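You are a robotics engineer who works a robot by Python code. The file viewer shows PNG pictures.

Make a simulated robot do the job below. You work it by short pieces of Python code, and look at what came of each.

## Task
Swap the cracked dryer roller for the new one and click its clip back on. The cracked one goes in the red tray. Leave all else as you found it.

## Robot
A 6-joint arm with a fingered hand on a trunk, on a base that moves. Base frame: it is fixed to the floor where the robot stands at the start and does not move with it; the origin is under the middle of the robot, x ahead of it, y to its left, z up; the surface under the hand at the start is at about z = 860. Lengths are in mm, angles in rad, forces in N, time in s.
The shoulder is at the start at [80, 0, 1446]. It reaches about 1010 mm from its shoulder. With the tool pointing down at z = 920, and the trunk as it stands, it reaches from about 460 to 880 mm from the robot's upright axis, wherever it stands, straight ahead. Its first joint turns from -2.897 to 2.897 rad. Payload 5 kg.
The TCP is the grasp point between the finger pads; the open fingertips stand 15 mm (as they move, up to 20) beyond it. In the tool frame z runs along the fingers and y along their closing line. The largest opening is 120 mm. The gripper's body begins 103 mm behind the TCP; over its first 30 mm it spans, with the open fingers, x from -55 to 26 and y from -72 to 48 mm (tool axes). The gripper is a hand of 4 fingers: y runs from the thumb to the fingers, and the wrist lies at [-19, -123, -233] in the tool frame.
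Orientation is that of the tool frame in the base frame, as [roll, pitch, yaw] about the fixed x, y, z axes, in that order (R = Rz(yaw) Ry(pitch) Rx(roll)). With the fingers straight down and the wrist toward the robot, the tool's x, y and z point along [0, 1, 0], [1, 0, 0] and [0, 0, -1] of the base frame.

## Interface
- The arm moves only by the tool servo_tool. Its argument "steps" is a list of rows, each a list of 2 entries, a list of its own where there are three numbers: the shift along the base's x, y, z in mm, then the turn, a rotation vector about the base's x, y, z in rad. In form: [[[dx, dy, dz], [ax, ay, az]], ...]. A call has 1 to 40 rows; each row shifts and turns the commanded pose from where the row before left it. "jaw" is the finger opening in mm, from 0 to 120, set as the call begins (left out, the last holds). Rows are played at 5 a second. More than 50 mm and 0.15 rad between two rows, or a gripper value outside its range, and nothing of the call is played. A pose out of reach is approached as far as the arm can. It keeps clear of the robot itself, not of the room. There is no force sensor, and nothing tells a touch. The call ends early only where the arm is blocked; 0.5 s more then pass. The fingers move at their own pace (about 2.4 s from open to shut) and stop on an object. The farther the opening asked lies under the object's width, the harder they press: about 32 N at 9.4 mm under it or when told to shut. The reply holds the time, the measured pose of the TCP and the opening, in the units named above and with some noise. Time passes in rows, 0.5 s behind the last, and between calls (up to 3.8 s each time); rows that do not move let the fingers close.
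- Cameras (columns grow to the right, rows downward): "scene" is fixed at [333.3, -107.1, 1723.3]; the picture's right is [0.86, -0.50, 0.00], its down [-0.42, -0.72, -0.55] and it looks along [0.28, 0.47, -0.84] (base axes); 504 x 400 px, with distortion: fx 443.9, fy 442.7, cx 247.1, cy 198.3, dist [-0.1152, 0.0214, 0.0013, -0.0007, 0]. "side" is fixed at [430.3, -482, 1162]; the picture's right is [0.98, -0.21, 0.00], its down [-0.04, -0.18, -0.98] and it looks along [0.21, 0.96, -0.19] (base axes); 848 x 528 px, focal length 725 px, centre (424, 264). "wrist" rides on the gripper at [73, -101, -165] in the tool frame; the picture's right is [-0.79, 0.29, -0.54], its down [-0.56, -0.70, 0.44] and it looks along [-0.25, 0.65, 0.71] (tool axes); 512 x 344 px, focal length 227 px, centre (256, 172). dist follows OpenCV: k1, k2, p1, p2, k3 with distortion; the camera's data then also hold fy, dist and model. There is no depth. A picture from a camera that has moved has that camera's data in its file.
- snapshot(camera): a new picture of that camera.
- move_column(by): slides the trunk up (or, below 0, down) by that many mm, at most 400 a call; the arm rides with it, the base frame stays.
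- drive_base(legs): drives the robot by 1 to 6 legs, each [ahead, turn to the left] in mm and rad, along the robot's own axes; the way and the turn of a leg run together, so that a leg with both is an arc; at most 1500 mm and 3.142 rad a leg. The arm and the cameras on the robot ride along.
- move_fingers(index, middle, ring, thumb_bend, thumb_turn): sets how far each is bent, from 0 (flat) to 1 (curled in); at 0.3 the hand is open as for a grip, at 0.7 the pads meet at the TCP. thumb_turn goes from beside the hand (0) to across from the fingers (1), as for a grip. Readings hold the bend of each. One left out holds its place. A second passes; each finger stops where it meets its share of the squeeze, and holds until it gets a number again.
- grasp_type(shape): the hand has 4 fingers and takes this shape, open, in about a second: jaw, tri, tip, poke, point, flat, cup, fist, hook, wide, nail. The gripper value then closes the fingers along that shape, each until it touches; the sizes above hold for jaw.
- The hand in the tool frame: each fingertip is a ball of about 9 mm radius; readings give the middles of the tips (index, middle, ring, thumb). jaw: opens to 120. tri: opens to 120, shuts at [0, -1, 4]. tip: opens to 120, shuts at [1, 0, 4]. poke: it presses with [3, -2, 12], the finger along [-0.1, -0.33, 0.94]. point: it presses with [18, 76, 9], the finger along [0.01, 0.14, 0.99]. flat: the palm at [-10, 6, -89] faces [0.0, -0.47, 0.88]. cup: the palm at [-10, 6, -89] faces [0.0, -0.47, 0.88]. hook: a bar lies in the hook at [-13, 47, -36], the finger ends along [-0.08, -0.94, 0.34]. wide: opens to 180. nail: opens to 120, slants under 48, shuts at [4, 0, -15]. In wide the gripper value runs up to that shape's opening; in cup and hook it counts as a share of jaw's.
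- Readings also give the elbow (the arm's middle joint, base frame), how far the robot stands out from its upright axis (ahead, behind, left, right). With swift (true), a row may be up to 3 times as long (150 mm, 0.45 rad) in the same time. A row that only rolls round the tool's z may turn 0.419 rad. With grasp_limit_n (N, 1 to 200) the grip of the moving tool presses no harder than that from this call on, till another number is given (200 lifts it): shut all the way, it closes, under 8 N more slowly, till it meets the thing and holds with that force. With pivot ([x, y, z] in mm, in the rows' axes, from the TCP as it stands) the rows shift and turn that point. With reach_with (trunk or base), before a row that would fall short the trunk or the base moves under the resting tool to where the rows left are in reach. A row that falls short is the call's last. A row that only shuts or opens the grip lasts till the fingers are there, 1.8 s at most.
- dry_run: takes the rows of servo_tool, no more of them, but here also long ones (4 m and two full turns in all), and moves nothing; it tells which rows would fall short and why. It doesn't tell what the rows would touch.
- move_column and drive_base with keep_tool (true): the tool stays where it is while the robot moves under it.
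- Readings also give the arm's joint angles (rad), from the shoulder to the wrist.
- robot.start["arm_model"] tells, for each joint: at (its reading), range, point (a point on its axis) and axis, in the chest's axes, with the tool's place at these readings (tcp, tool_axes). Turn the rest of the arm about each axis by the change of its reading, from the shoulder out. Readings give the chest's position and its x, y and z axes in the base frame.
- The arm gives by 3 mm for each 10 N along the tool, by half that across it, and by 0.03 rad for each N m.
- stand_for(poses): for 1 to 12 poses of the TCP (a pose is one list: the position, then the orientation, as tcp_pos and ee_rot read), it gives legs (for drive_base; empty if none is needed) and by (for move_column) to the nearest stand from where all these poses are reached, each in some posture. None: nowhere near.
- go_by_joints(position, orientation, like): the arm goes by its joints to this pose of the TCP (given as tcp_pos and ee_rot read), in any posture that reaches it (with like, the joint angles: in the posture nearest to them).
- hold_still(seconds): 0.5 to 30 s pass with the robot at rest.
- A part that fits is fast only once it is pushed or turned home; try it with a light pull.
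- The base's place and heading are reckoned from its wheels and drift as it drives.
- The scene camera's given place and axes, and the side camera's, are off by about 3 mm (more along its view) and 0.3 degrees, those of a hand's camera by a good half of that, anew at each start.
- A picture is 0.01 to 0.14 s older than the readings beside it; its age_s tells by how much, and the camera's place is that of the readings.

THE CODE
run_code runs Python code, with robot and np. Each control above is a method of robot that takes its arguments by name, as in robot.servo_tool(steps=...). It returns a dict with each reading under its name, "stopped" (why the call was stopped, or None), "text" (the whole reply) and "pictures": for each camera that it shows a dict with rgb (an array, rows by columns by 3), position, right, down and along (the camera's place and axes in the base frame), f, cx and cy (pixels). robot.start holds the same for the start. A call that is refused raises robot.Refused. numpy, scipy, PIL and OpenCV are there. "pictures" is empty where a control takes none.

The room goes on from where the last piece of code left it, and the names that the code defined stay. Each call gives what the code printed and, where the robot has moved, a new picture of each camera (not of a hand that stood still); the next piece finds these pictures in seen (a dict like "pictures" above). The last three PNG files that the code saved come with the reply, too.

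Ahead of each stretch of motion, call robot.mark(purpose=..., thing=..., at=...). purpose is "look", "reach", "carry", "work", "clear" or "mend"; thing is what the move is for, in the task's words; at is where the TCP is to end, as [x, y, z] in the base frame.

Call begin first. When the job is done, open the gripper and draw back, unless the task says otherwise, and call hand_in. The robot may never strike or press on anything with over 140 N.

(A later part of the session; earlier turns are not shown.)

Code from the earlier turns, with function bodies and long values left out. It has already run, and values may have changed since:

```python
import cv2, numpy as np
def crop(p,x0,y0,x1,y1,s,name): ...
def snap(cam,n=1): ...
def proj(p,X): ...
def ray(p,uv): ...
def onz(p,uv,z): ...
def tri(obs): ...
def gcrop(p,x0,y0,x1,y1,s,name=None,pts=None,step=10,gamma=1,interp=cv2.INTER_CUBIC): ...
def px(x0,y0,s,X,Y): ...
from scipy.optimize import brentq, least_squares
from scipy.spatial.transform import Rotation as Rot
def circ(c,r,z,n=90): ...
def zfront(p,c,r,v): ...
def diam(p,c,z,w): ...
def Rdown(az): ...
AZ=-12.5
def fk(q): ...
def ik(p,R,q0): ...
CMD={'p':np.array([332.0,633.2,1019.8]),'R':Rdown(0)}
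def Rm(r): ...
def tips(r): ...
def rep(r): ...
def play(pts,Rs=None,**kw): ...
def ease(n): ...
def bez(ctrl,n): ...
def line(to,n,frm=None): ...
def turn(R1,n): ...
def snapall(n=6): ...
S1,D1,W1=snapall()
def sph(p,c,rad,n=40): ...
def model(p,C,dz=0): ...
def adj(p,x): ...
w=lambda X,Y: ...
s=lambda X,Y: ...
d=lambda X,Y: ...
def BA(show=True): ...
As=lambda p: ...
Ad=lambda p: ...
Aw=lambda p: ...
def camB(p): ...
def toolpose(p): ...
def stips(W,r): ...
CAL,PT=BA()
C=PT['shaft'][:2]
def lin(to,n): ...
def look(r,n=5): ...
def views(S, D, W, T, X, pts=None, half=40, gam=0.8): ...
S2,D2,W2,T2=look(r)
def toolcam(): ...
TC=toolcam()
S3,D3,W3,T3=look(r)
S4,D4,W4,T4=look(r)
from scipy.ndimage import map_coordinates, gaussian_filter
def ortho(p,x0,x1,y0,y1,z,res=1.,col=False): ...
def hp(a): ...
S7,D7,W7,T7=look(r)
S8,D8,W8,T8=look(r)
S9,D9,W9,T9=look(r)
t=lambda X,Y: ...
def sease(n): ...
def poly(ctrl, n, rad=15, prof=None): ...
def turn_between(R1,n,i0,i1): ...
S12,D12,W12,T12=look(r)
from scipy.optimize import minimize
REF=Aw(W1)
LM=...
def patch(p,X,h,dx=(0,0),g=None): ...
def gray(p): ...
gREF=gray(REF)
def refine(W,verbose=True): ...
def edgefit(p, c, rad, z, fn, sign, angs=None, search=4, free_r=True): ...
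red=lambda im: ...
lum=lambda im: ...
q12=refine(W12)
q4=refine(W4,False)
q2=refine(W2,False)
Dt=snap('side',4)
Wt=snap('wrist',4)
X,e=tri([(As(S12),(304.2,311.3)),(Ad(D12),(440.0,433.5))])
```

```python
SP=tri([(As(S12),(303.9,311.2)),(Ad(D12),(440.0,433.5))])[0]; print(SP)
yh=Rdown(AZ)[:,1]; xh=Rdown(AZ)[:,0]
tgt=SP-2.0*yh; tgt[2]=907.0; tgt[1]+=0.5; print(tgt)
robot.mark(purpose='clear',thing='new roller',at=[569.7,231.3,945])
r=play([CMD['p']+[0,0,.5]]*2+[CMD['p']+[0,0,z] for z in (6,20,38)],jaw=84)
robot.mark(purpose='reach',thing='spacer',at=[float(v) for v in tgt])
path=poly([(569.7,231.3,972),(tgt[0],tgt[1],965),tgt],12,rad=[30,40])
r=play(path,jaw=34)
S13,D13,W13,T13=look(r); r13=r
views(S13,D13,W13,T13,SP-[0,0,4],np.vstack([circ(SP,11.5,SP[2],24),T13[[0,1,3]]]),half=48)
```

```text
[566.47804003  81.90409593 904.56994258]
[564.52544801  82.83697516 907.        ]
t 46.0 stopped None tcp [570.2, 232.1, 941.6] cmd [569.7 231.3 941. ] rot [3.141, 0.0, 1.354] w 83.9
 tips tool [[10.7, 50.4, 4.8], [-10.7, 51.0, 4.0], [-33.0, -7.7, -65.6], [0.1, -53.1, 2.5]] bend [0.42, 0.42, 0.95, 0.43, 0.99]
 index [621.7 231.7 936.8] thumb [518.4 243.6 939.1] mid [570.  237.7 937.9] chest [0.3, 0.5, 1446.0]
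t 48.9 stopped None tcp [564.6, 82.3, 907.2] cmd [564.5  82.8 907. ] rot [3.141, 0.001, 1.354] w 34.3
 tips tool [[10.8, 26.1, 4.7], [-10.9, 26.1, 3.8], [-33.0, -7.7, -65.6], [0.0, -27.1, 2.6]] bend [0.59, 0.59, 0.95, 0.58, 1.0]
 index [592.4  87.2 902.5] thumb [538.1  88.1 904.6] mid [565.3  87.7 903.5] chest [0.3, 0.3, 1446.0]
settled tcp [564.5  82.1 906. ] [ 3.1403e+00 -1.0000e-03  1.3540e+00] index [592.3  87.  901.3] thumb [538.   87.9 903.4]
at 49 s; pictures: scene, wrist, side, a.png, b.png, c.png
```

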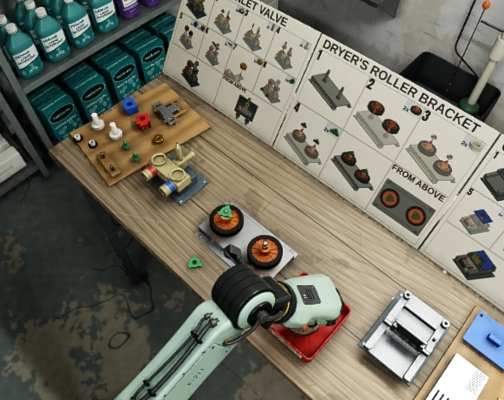

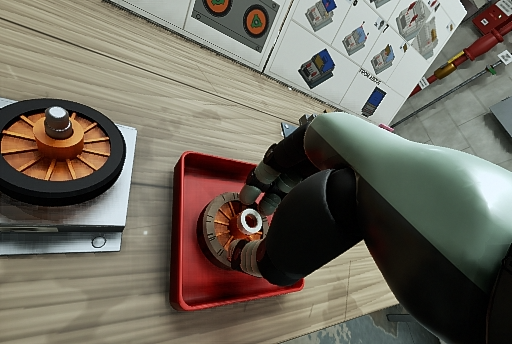

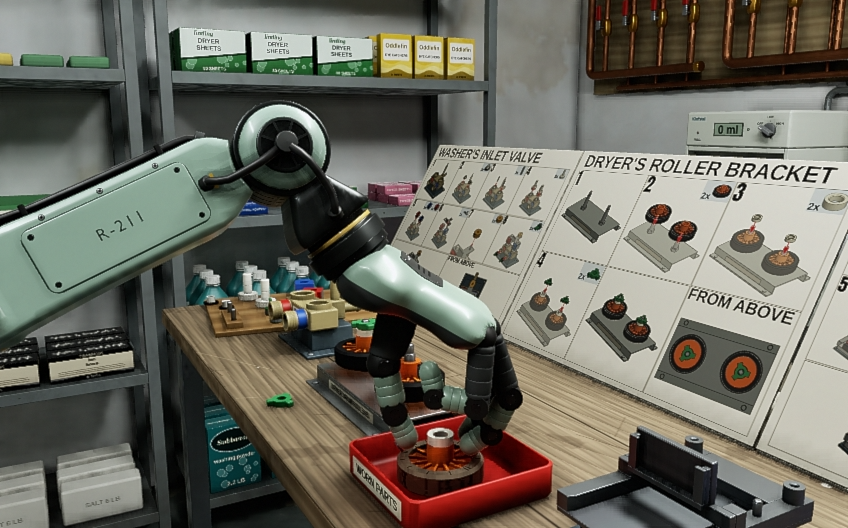

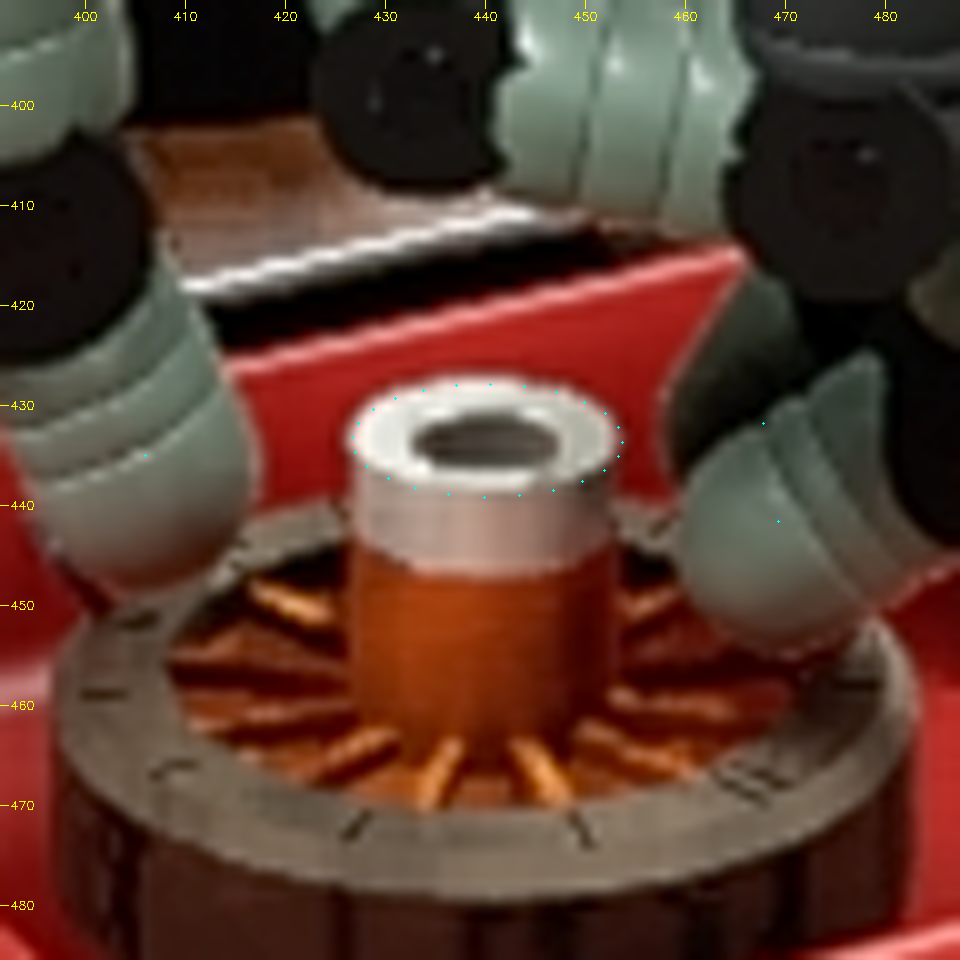

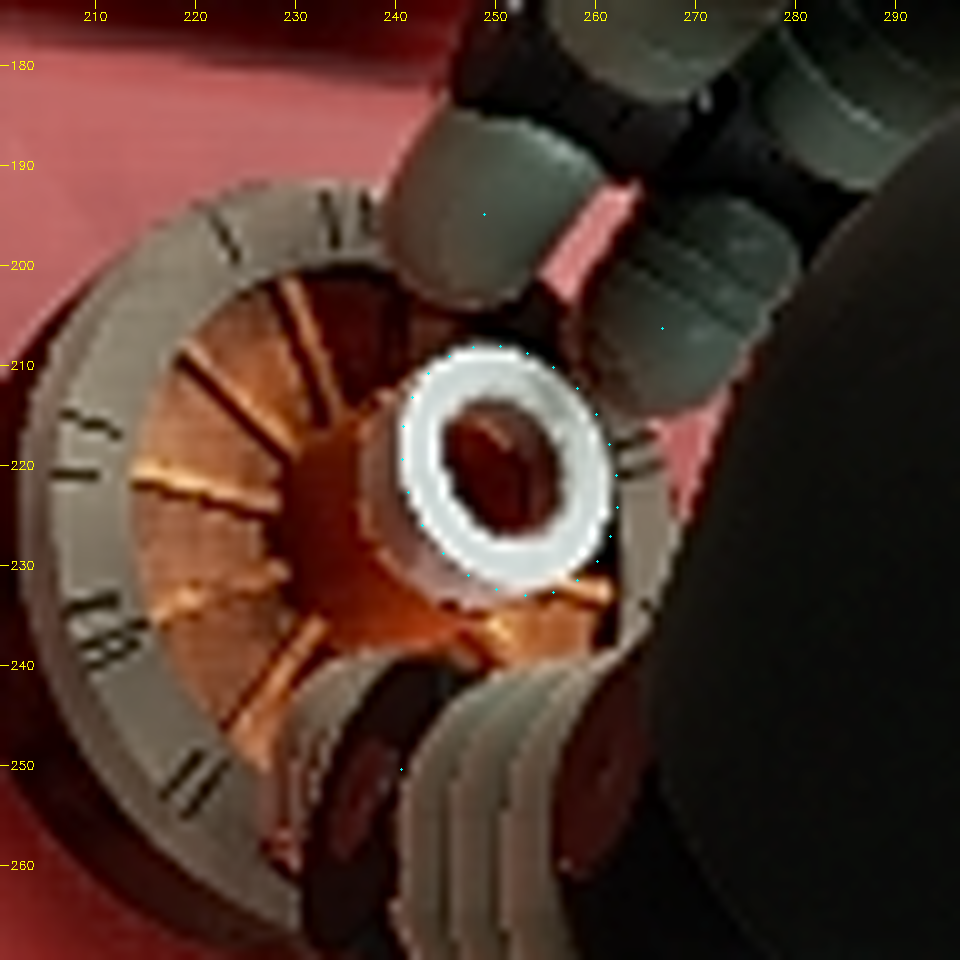

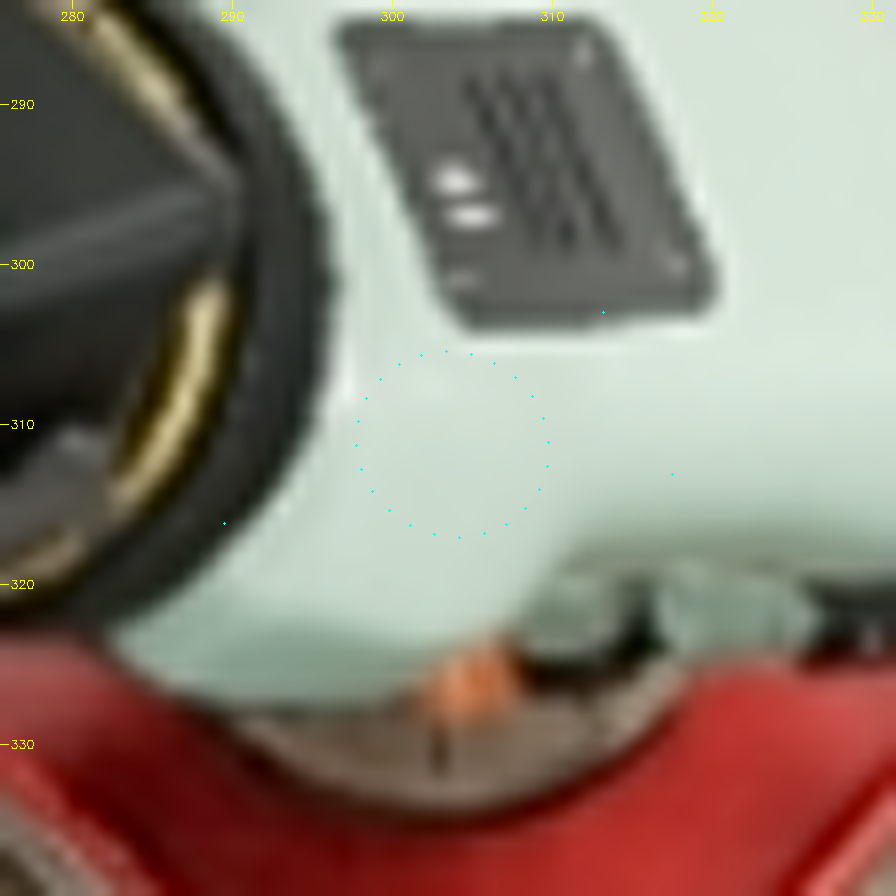

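```python
r=play([CMD['p']+[0,0,1.1]],jaw=0,grasp_limit_n=4)
r=robot.hold_still(seconds=0.5); rep(r)
S14,D14,W14,T14=look(r); r14=r
views(S14,D14,W14,T14,SP-[0,0,4],np.vstack([circ(SP,11.5,SP[2],24),T14[[0,1,3]]]),half=48)
```

```text
t 49.6 stopped None tcp [563.2, 82.1, 907.2] cmd [564.5  82.8 908.1] rot [3.141, 0.001, 1.354] w 21.3
 tips tool [[10.8, 17.0, 5.1], [-10.6, 19.6, 4.9], [-33.0, -7.7, -65.6], [0.6, -22.0, 3.0]] bend [0.64, 0.63, 0.95, 0.62, 1.0]
 index [582.1  89.  902.1] thumb [541.8  87.4 904.2] mid [562.   88.2 903.1] chest [0.3, 0.3, 1446.0]
t 50.2 stopped None tcp [563.6, 82.1, 907.6] cmd [564.5  82.8 908.1] rot [3.141, 0.001, 1.354] w 12.8
 tips tool [[11.3, 12.7, 4.5], [-11.0, 13.4, 4.5], [-33.0, -7.7, -65.6], [-0.3, -20.8, 3.7]] bend [0.67, 0.66, 0.95, 0.65, 1.0]
 index [578.4  90.4 903.1] thumb [543.2  86.3 903.9] mid [560.8  88.3 903.5] chest [0.4, 0.3, 1446.0]
settled tcp [564.2  81.2 907.7] [ 3.1391e+00 -1.4000e-03  1.3508e+00] index [579.1  89.5 903.2] thumb [543.8  85.5 903.9]
at 50 s; pictures: scene, wrist, side, a.png, b.png, c.png
```

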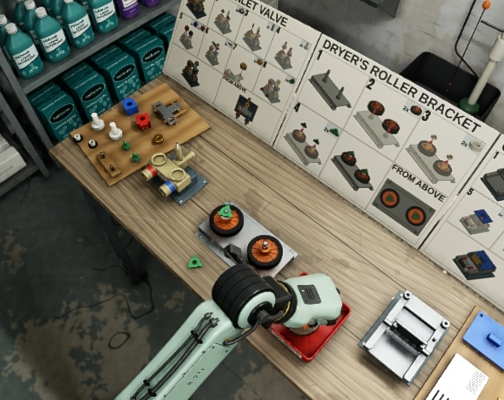

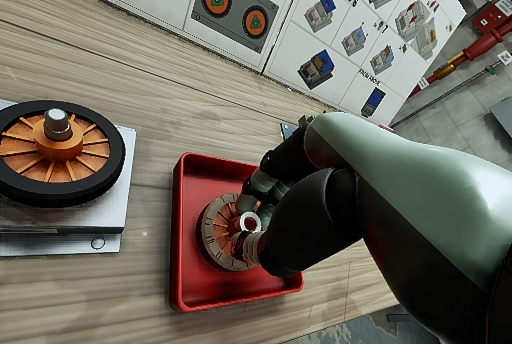

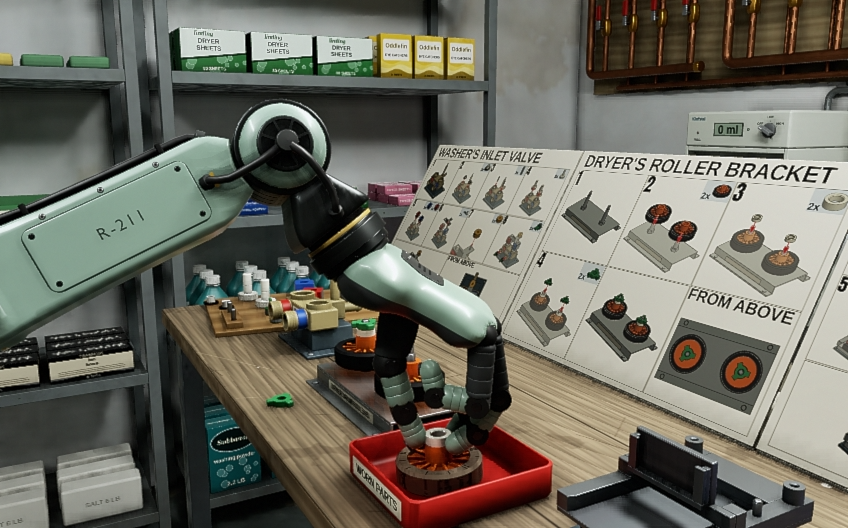

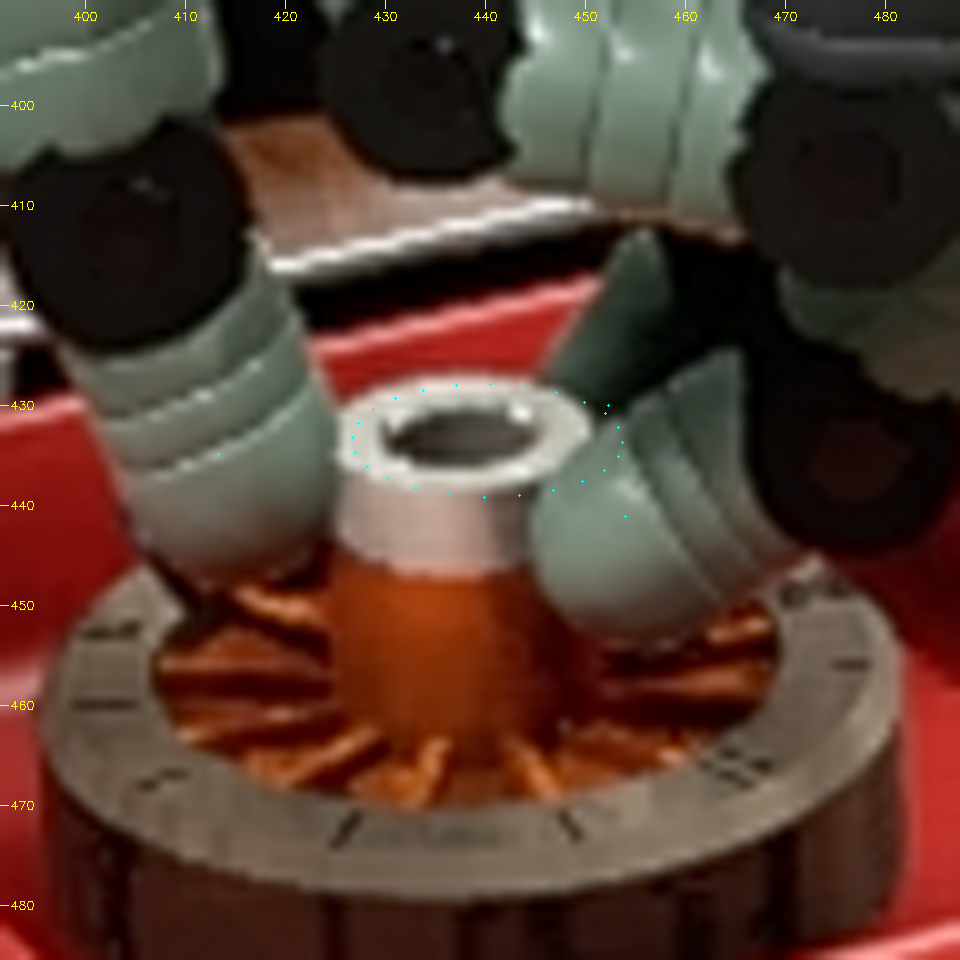

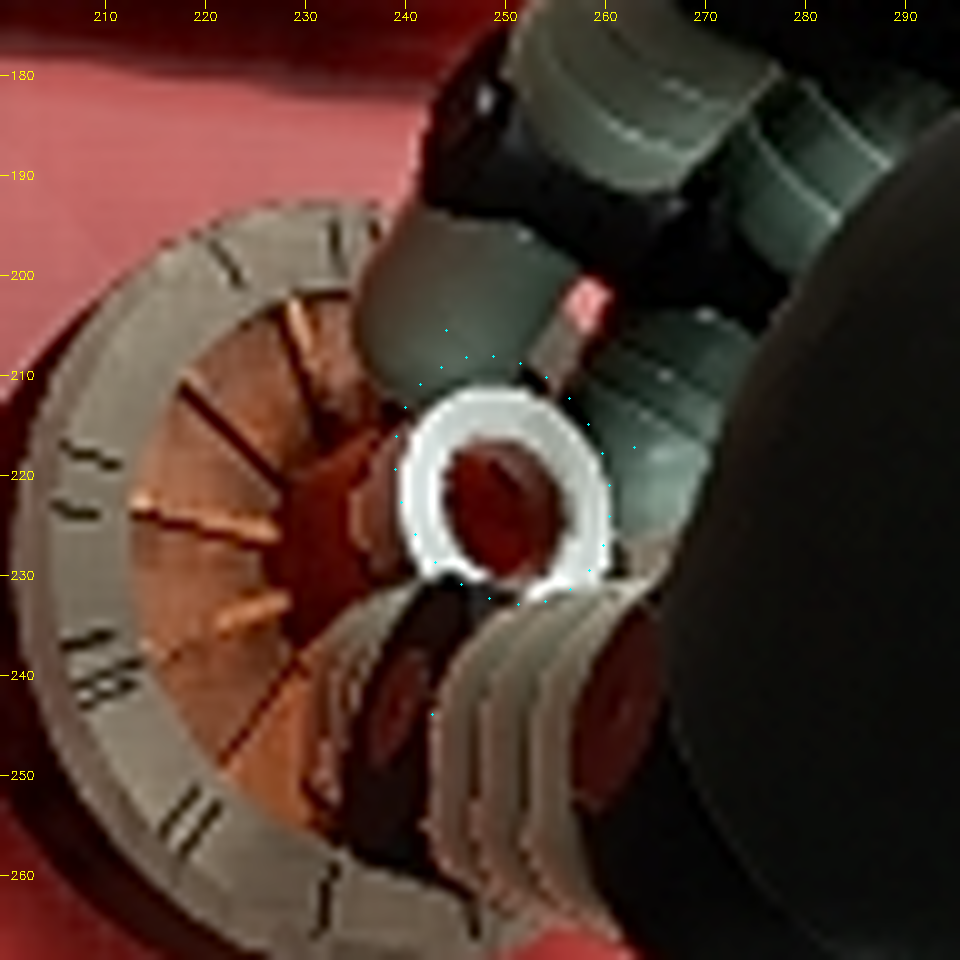

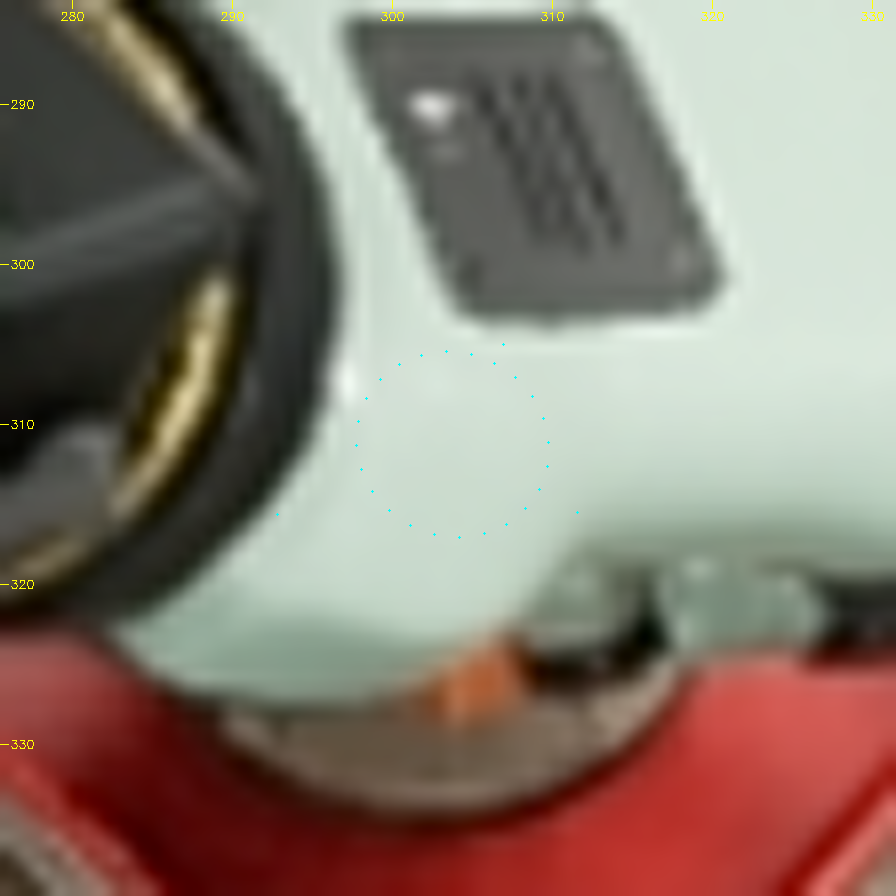

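```python
robot.mark(purpose='carry',thing='spacer',at=[569.5,231.3,933])
r=play([CMD['p']+[0,0,z] for z in (2,5,10,16)])
S15,D15,W15,T15=look(r); r15=r
views(S15,D15,W15,T15,SP+[0,0,4],np.vstack([T15[[0,1,3]]]),half=48)
```

```text
t 51.4 stopped None tcp [564.0, 82.0, 924.2] cmd [564.5  82.8 924.1] rot [3.141, 0.0, 1.354] w 10.5
 tips tool [[10.8, 13.5, 6.1], [-11.0, 15.0, 4.4], [-33.5, -6.7, -72.0], [0.4, -18.4, 4.3]] bend [0.66, 0.66, 0.99, 0.66, 1.0]
 index [579.5  89.6 918.1] thumb [546.1  86.3 919.9] mid [562.8  88.  919. ] chest [0.4, 0.4, 1446.0]
settled tcp [565.6  81.3 923.2] [ 3.1403e+00 -1.6000e-03  1.3502e+00] index [581.2  88.9 917.2] thumb [547.8  85.8 918.9]
at 51 s; pictures: scene, wrist, side, a.png, b.png, c.png
```

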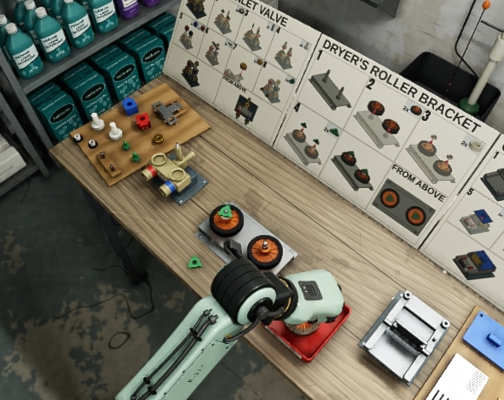

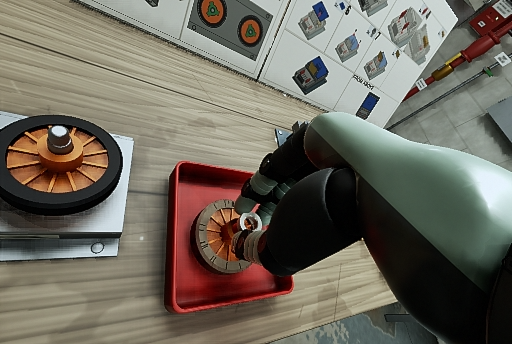

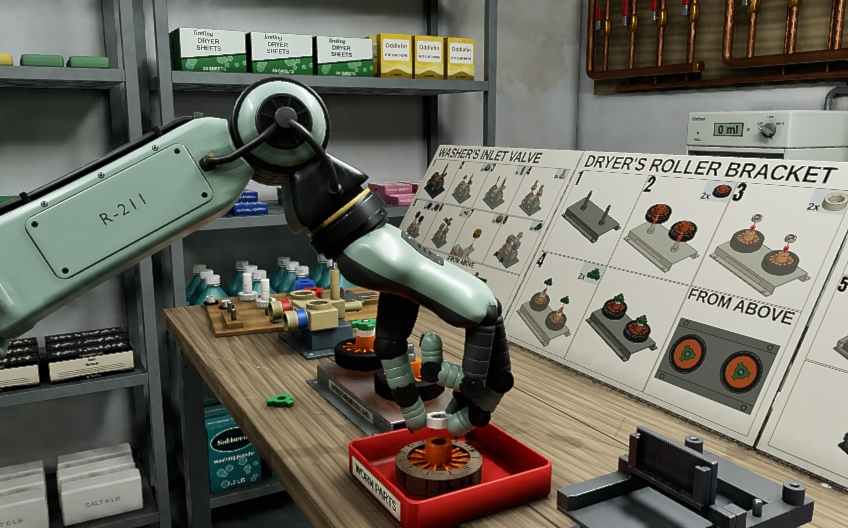

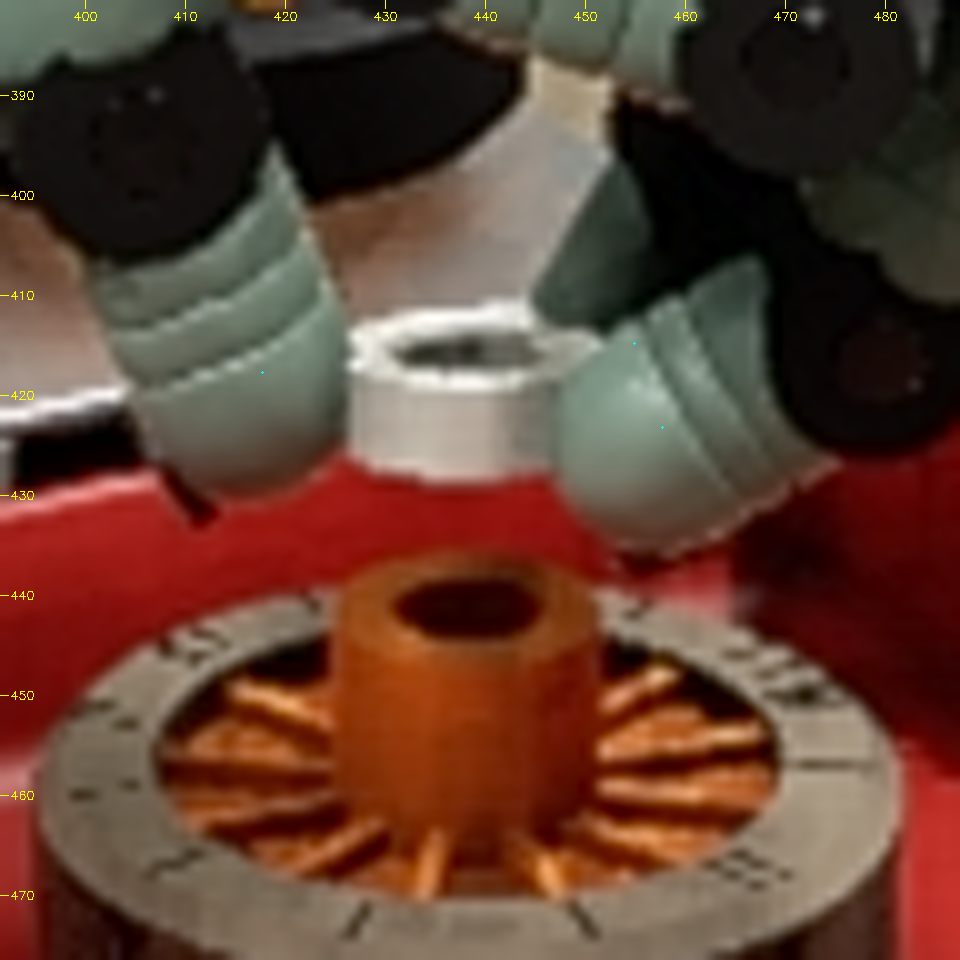

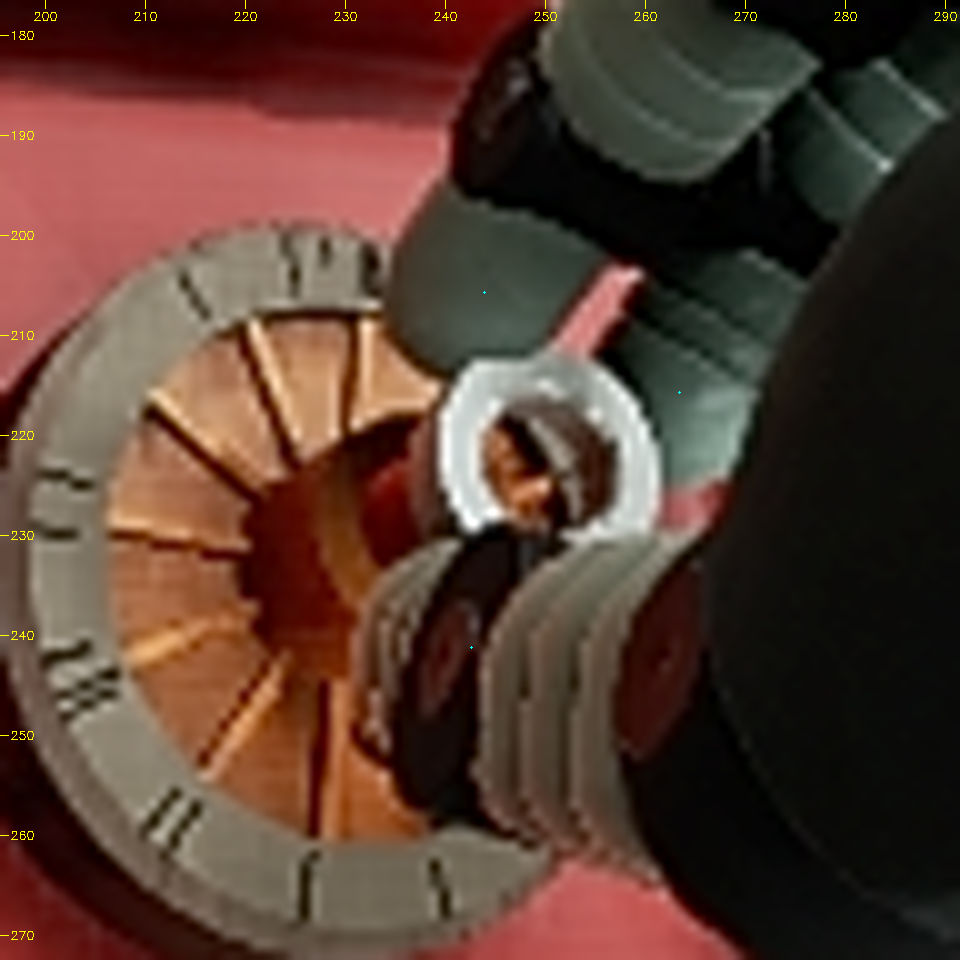

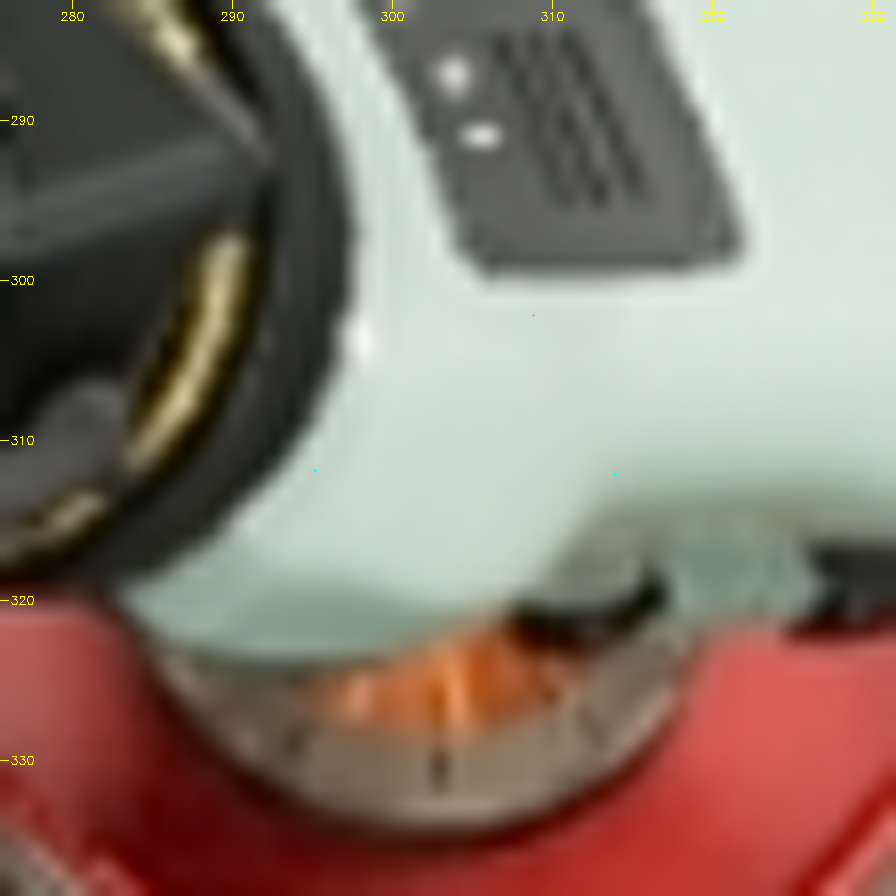

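```python
path=poly([(564.5,82.8,975),(568.6,231.3,975),(568.6,231.3,954.2)],12,rad=[40,18])
r=play(path)
S16,D16,W16,T16=look(r); r16=r
q=refine(W16)
views(S16,D16,W16,T16,[C[0],C[1],945],np.vstack([circ(C,11.5,951,24)]),half=36)
```

```text
t 54.3 stopped None tcp [566.8, 230.4, 955.2] cmd [568.6 231.3 954.2] rot [3.141, 0.001, 1.354] w 11.1
 tips tool [[10.6, 12.9, 5.5], [-10.8, 15.3, 4.5], [-33.7, -7.1, -74.2], [1.1, -18.7, 3.4]] bend [0.67, 0.66, 1.0, 0.66, 1.0]
 index [581.7 238.  949.7] thumb [548.8 235.5 951.8] mid [565.2 236.7 950.7] chest [0.4, 0.4, 1446.0]
settled tcp [568.2 229.2 953.4] [3.1402e+00 4.0000e-04 1.3518e+00] index [583.1 236.8 947.9] thumb [550.2 234.4 950. ]
n 9 dx [ 5.180e-01  4.387e-01  5.630e-02  4.000e-04 -7.000e-04  2.000e-04] res 0.05 tcp [568.9 229.8 953.5] [ 3.1396e+00 -1.0000e-04  1.3520e+00]
at 54 s; pictures: scene, wrist, side, a.png, b.png, c.png
```

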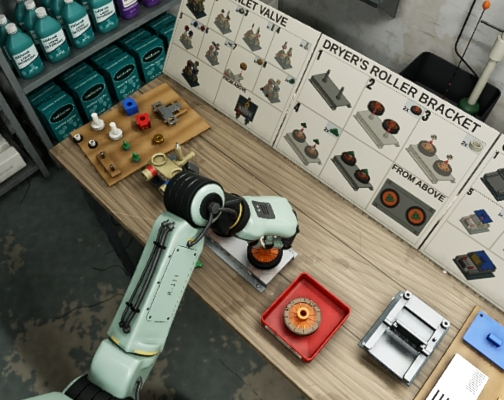

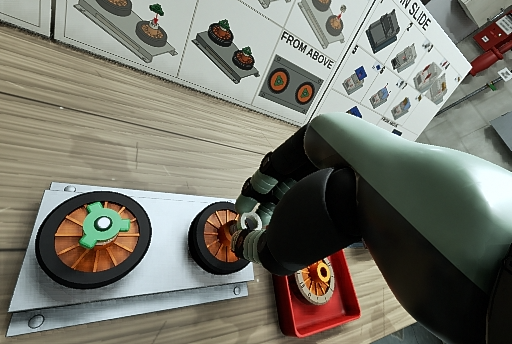

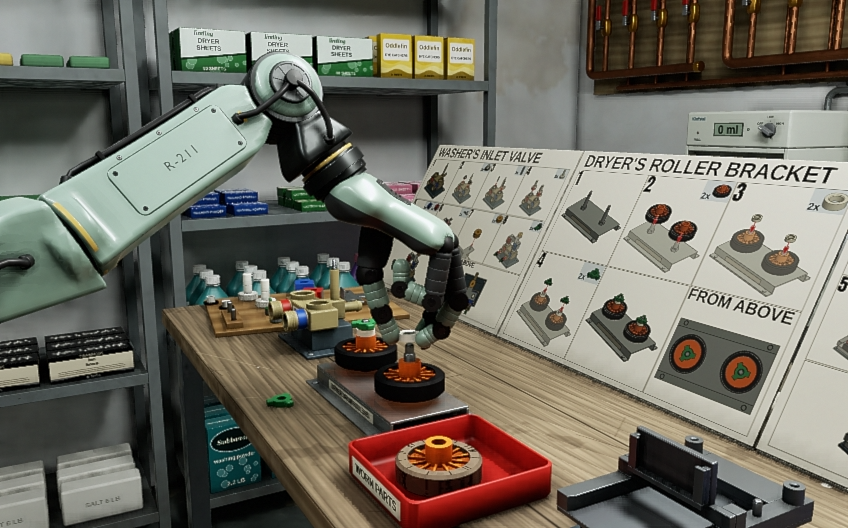

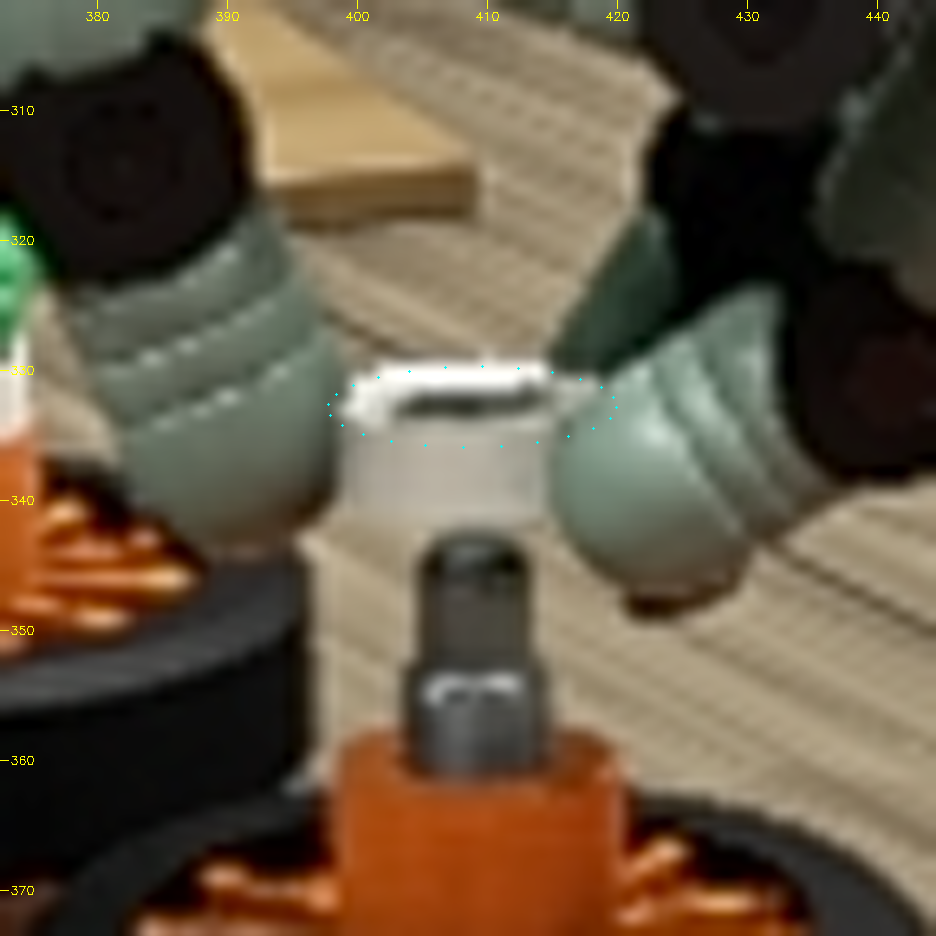

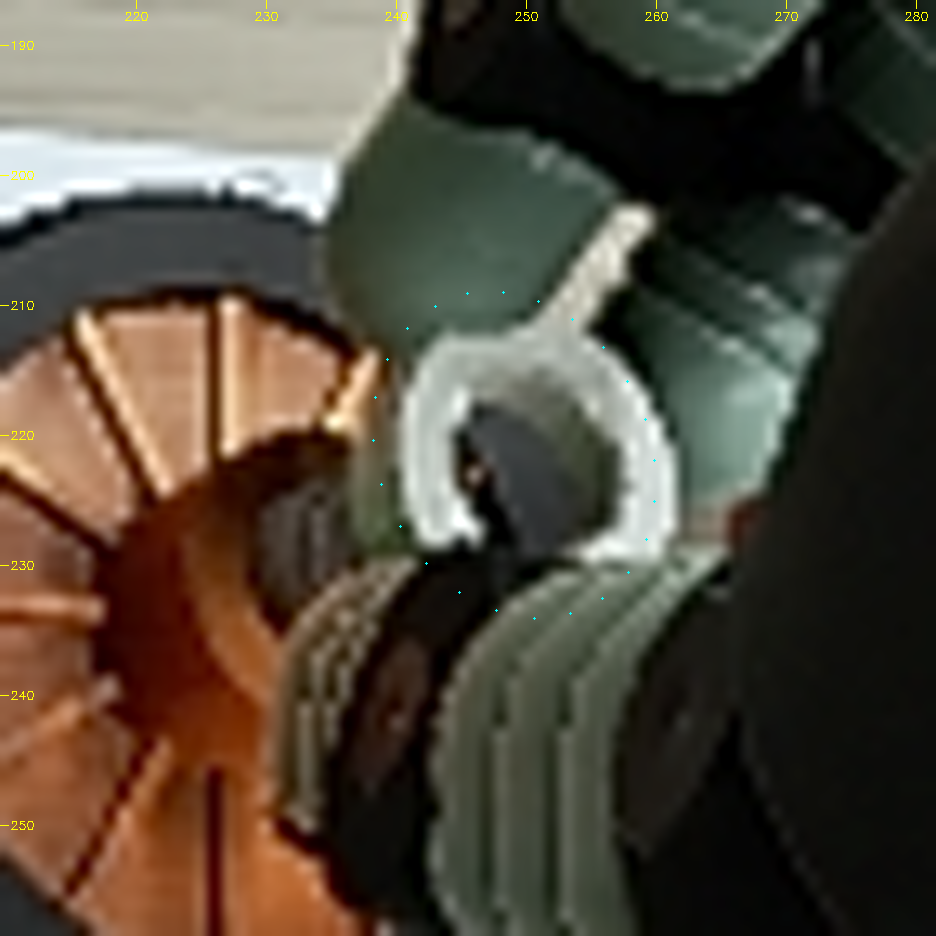

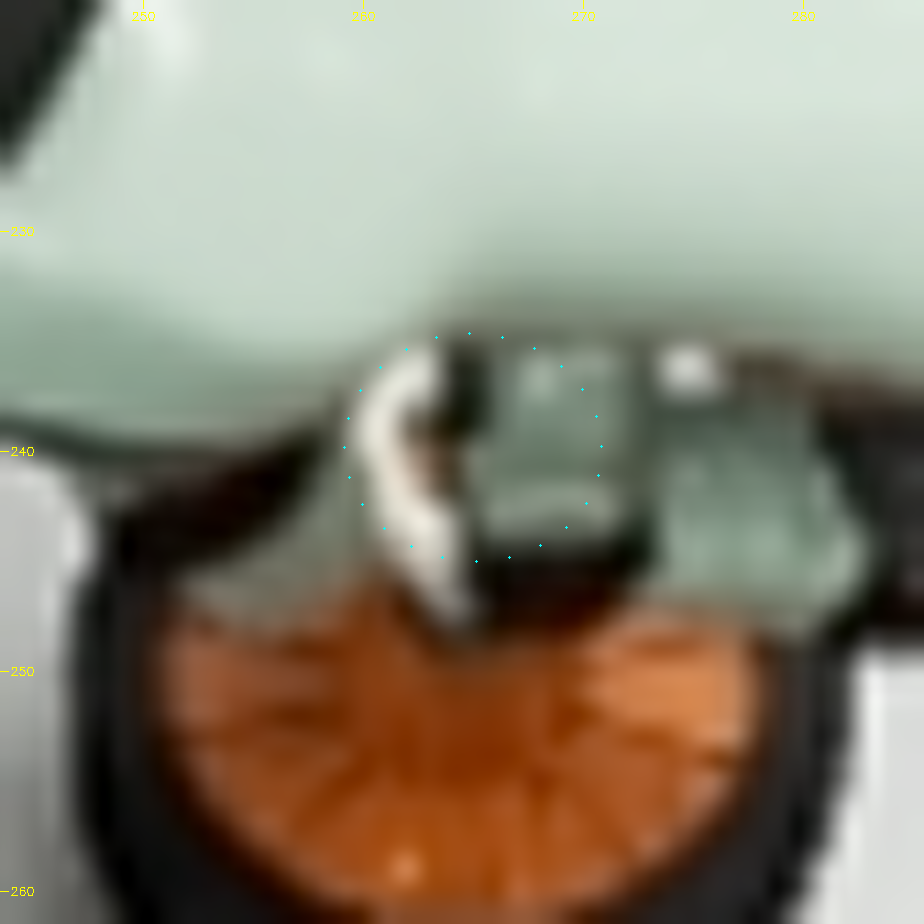

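```python
X,e=tri([(Ad(D16),(409.0,331.9)),(q,(250.8,222.6))]); print(X,e)
print(edgefit(q,X,11.3,X[2],lum,-1,angs=np.r_[np.arange(60,130,4),np.arange(-130,-70,4)],search=2.5,free_r=False))
print('shaft by side+wrist',tri([(Ad(D16),(409.0,359.5)),(q,(233.8,229.2))]))
print(edgefit(q,C,11.5,922.1,lum,-1,angs=np.arange(70,170,4),search=2.5,free_r=False))
print(edgefit(q,C,27,908.3,red,-1,angs=np.arange(20,190,3),search=3))
```

```text
[568.78269681 230.14591573 951.94368493] [array([-0.26,  0.19]), array([ 0.13, -0.3 ])]
(array([568.81, 229.93]), 11.3, 0.13, 33)
shaft by side+wrist (array([569.56351602, 231.73323264, 921.90404281]), [array([ 0.37, -0.13]), array([-0.17,  0.44])])
(array([568.95, 231.  ]), 11.5, 0.11, 19)
(array([568.88, 230.73]), np.float64(26.94), 0.1, 57)
at 54 s; pictures: none, as the robot has not moved
```

```python
r=play([(568.5,232.3,953)]+line((568.5,232.3,932.6),8,frm=(568.5,232.3,953)))
S17,D17,W17,T17=look(r); r17=r
views(S17,D17,W17,T17,[C[0],C[1],930],np.vstack([circ(C,11.5,930.1,24)]),half=36)
```

```text
t 56.3 stopped None tcp [568.1, 232.5, 932.1] cmd [568.5 232.3 932.6] rot [3.141, 0.001, 1.354] w 13.6
 tips tool [[10.6, 12.9, 5.5], [-10.8, 15.3, 4.5], [-33.7, -7.1, -74.2], [-0.5, -18.8, 2.2]] bend [0.67, 0.66, 1.0, 0.64, 1.0]
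 index [583.  240.1 926.6] thumb [549.6 236.1 929.9] mid [566.3 238.1 928.2] chest [0.3, 0.4, 1446.0]
settled tcp [568.4 232.6 932.3] [ 3.1409e+00 -7.0000e-04  1.3535e+00] index [583.3 240.1 926.9] thumb [549.9 236.1 930.1]
at 56 s; pictures: scene, wrist, side, a.png, b.png, c.png
```

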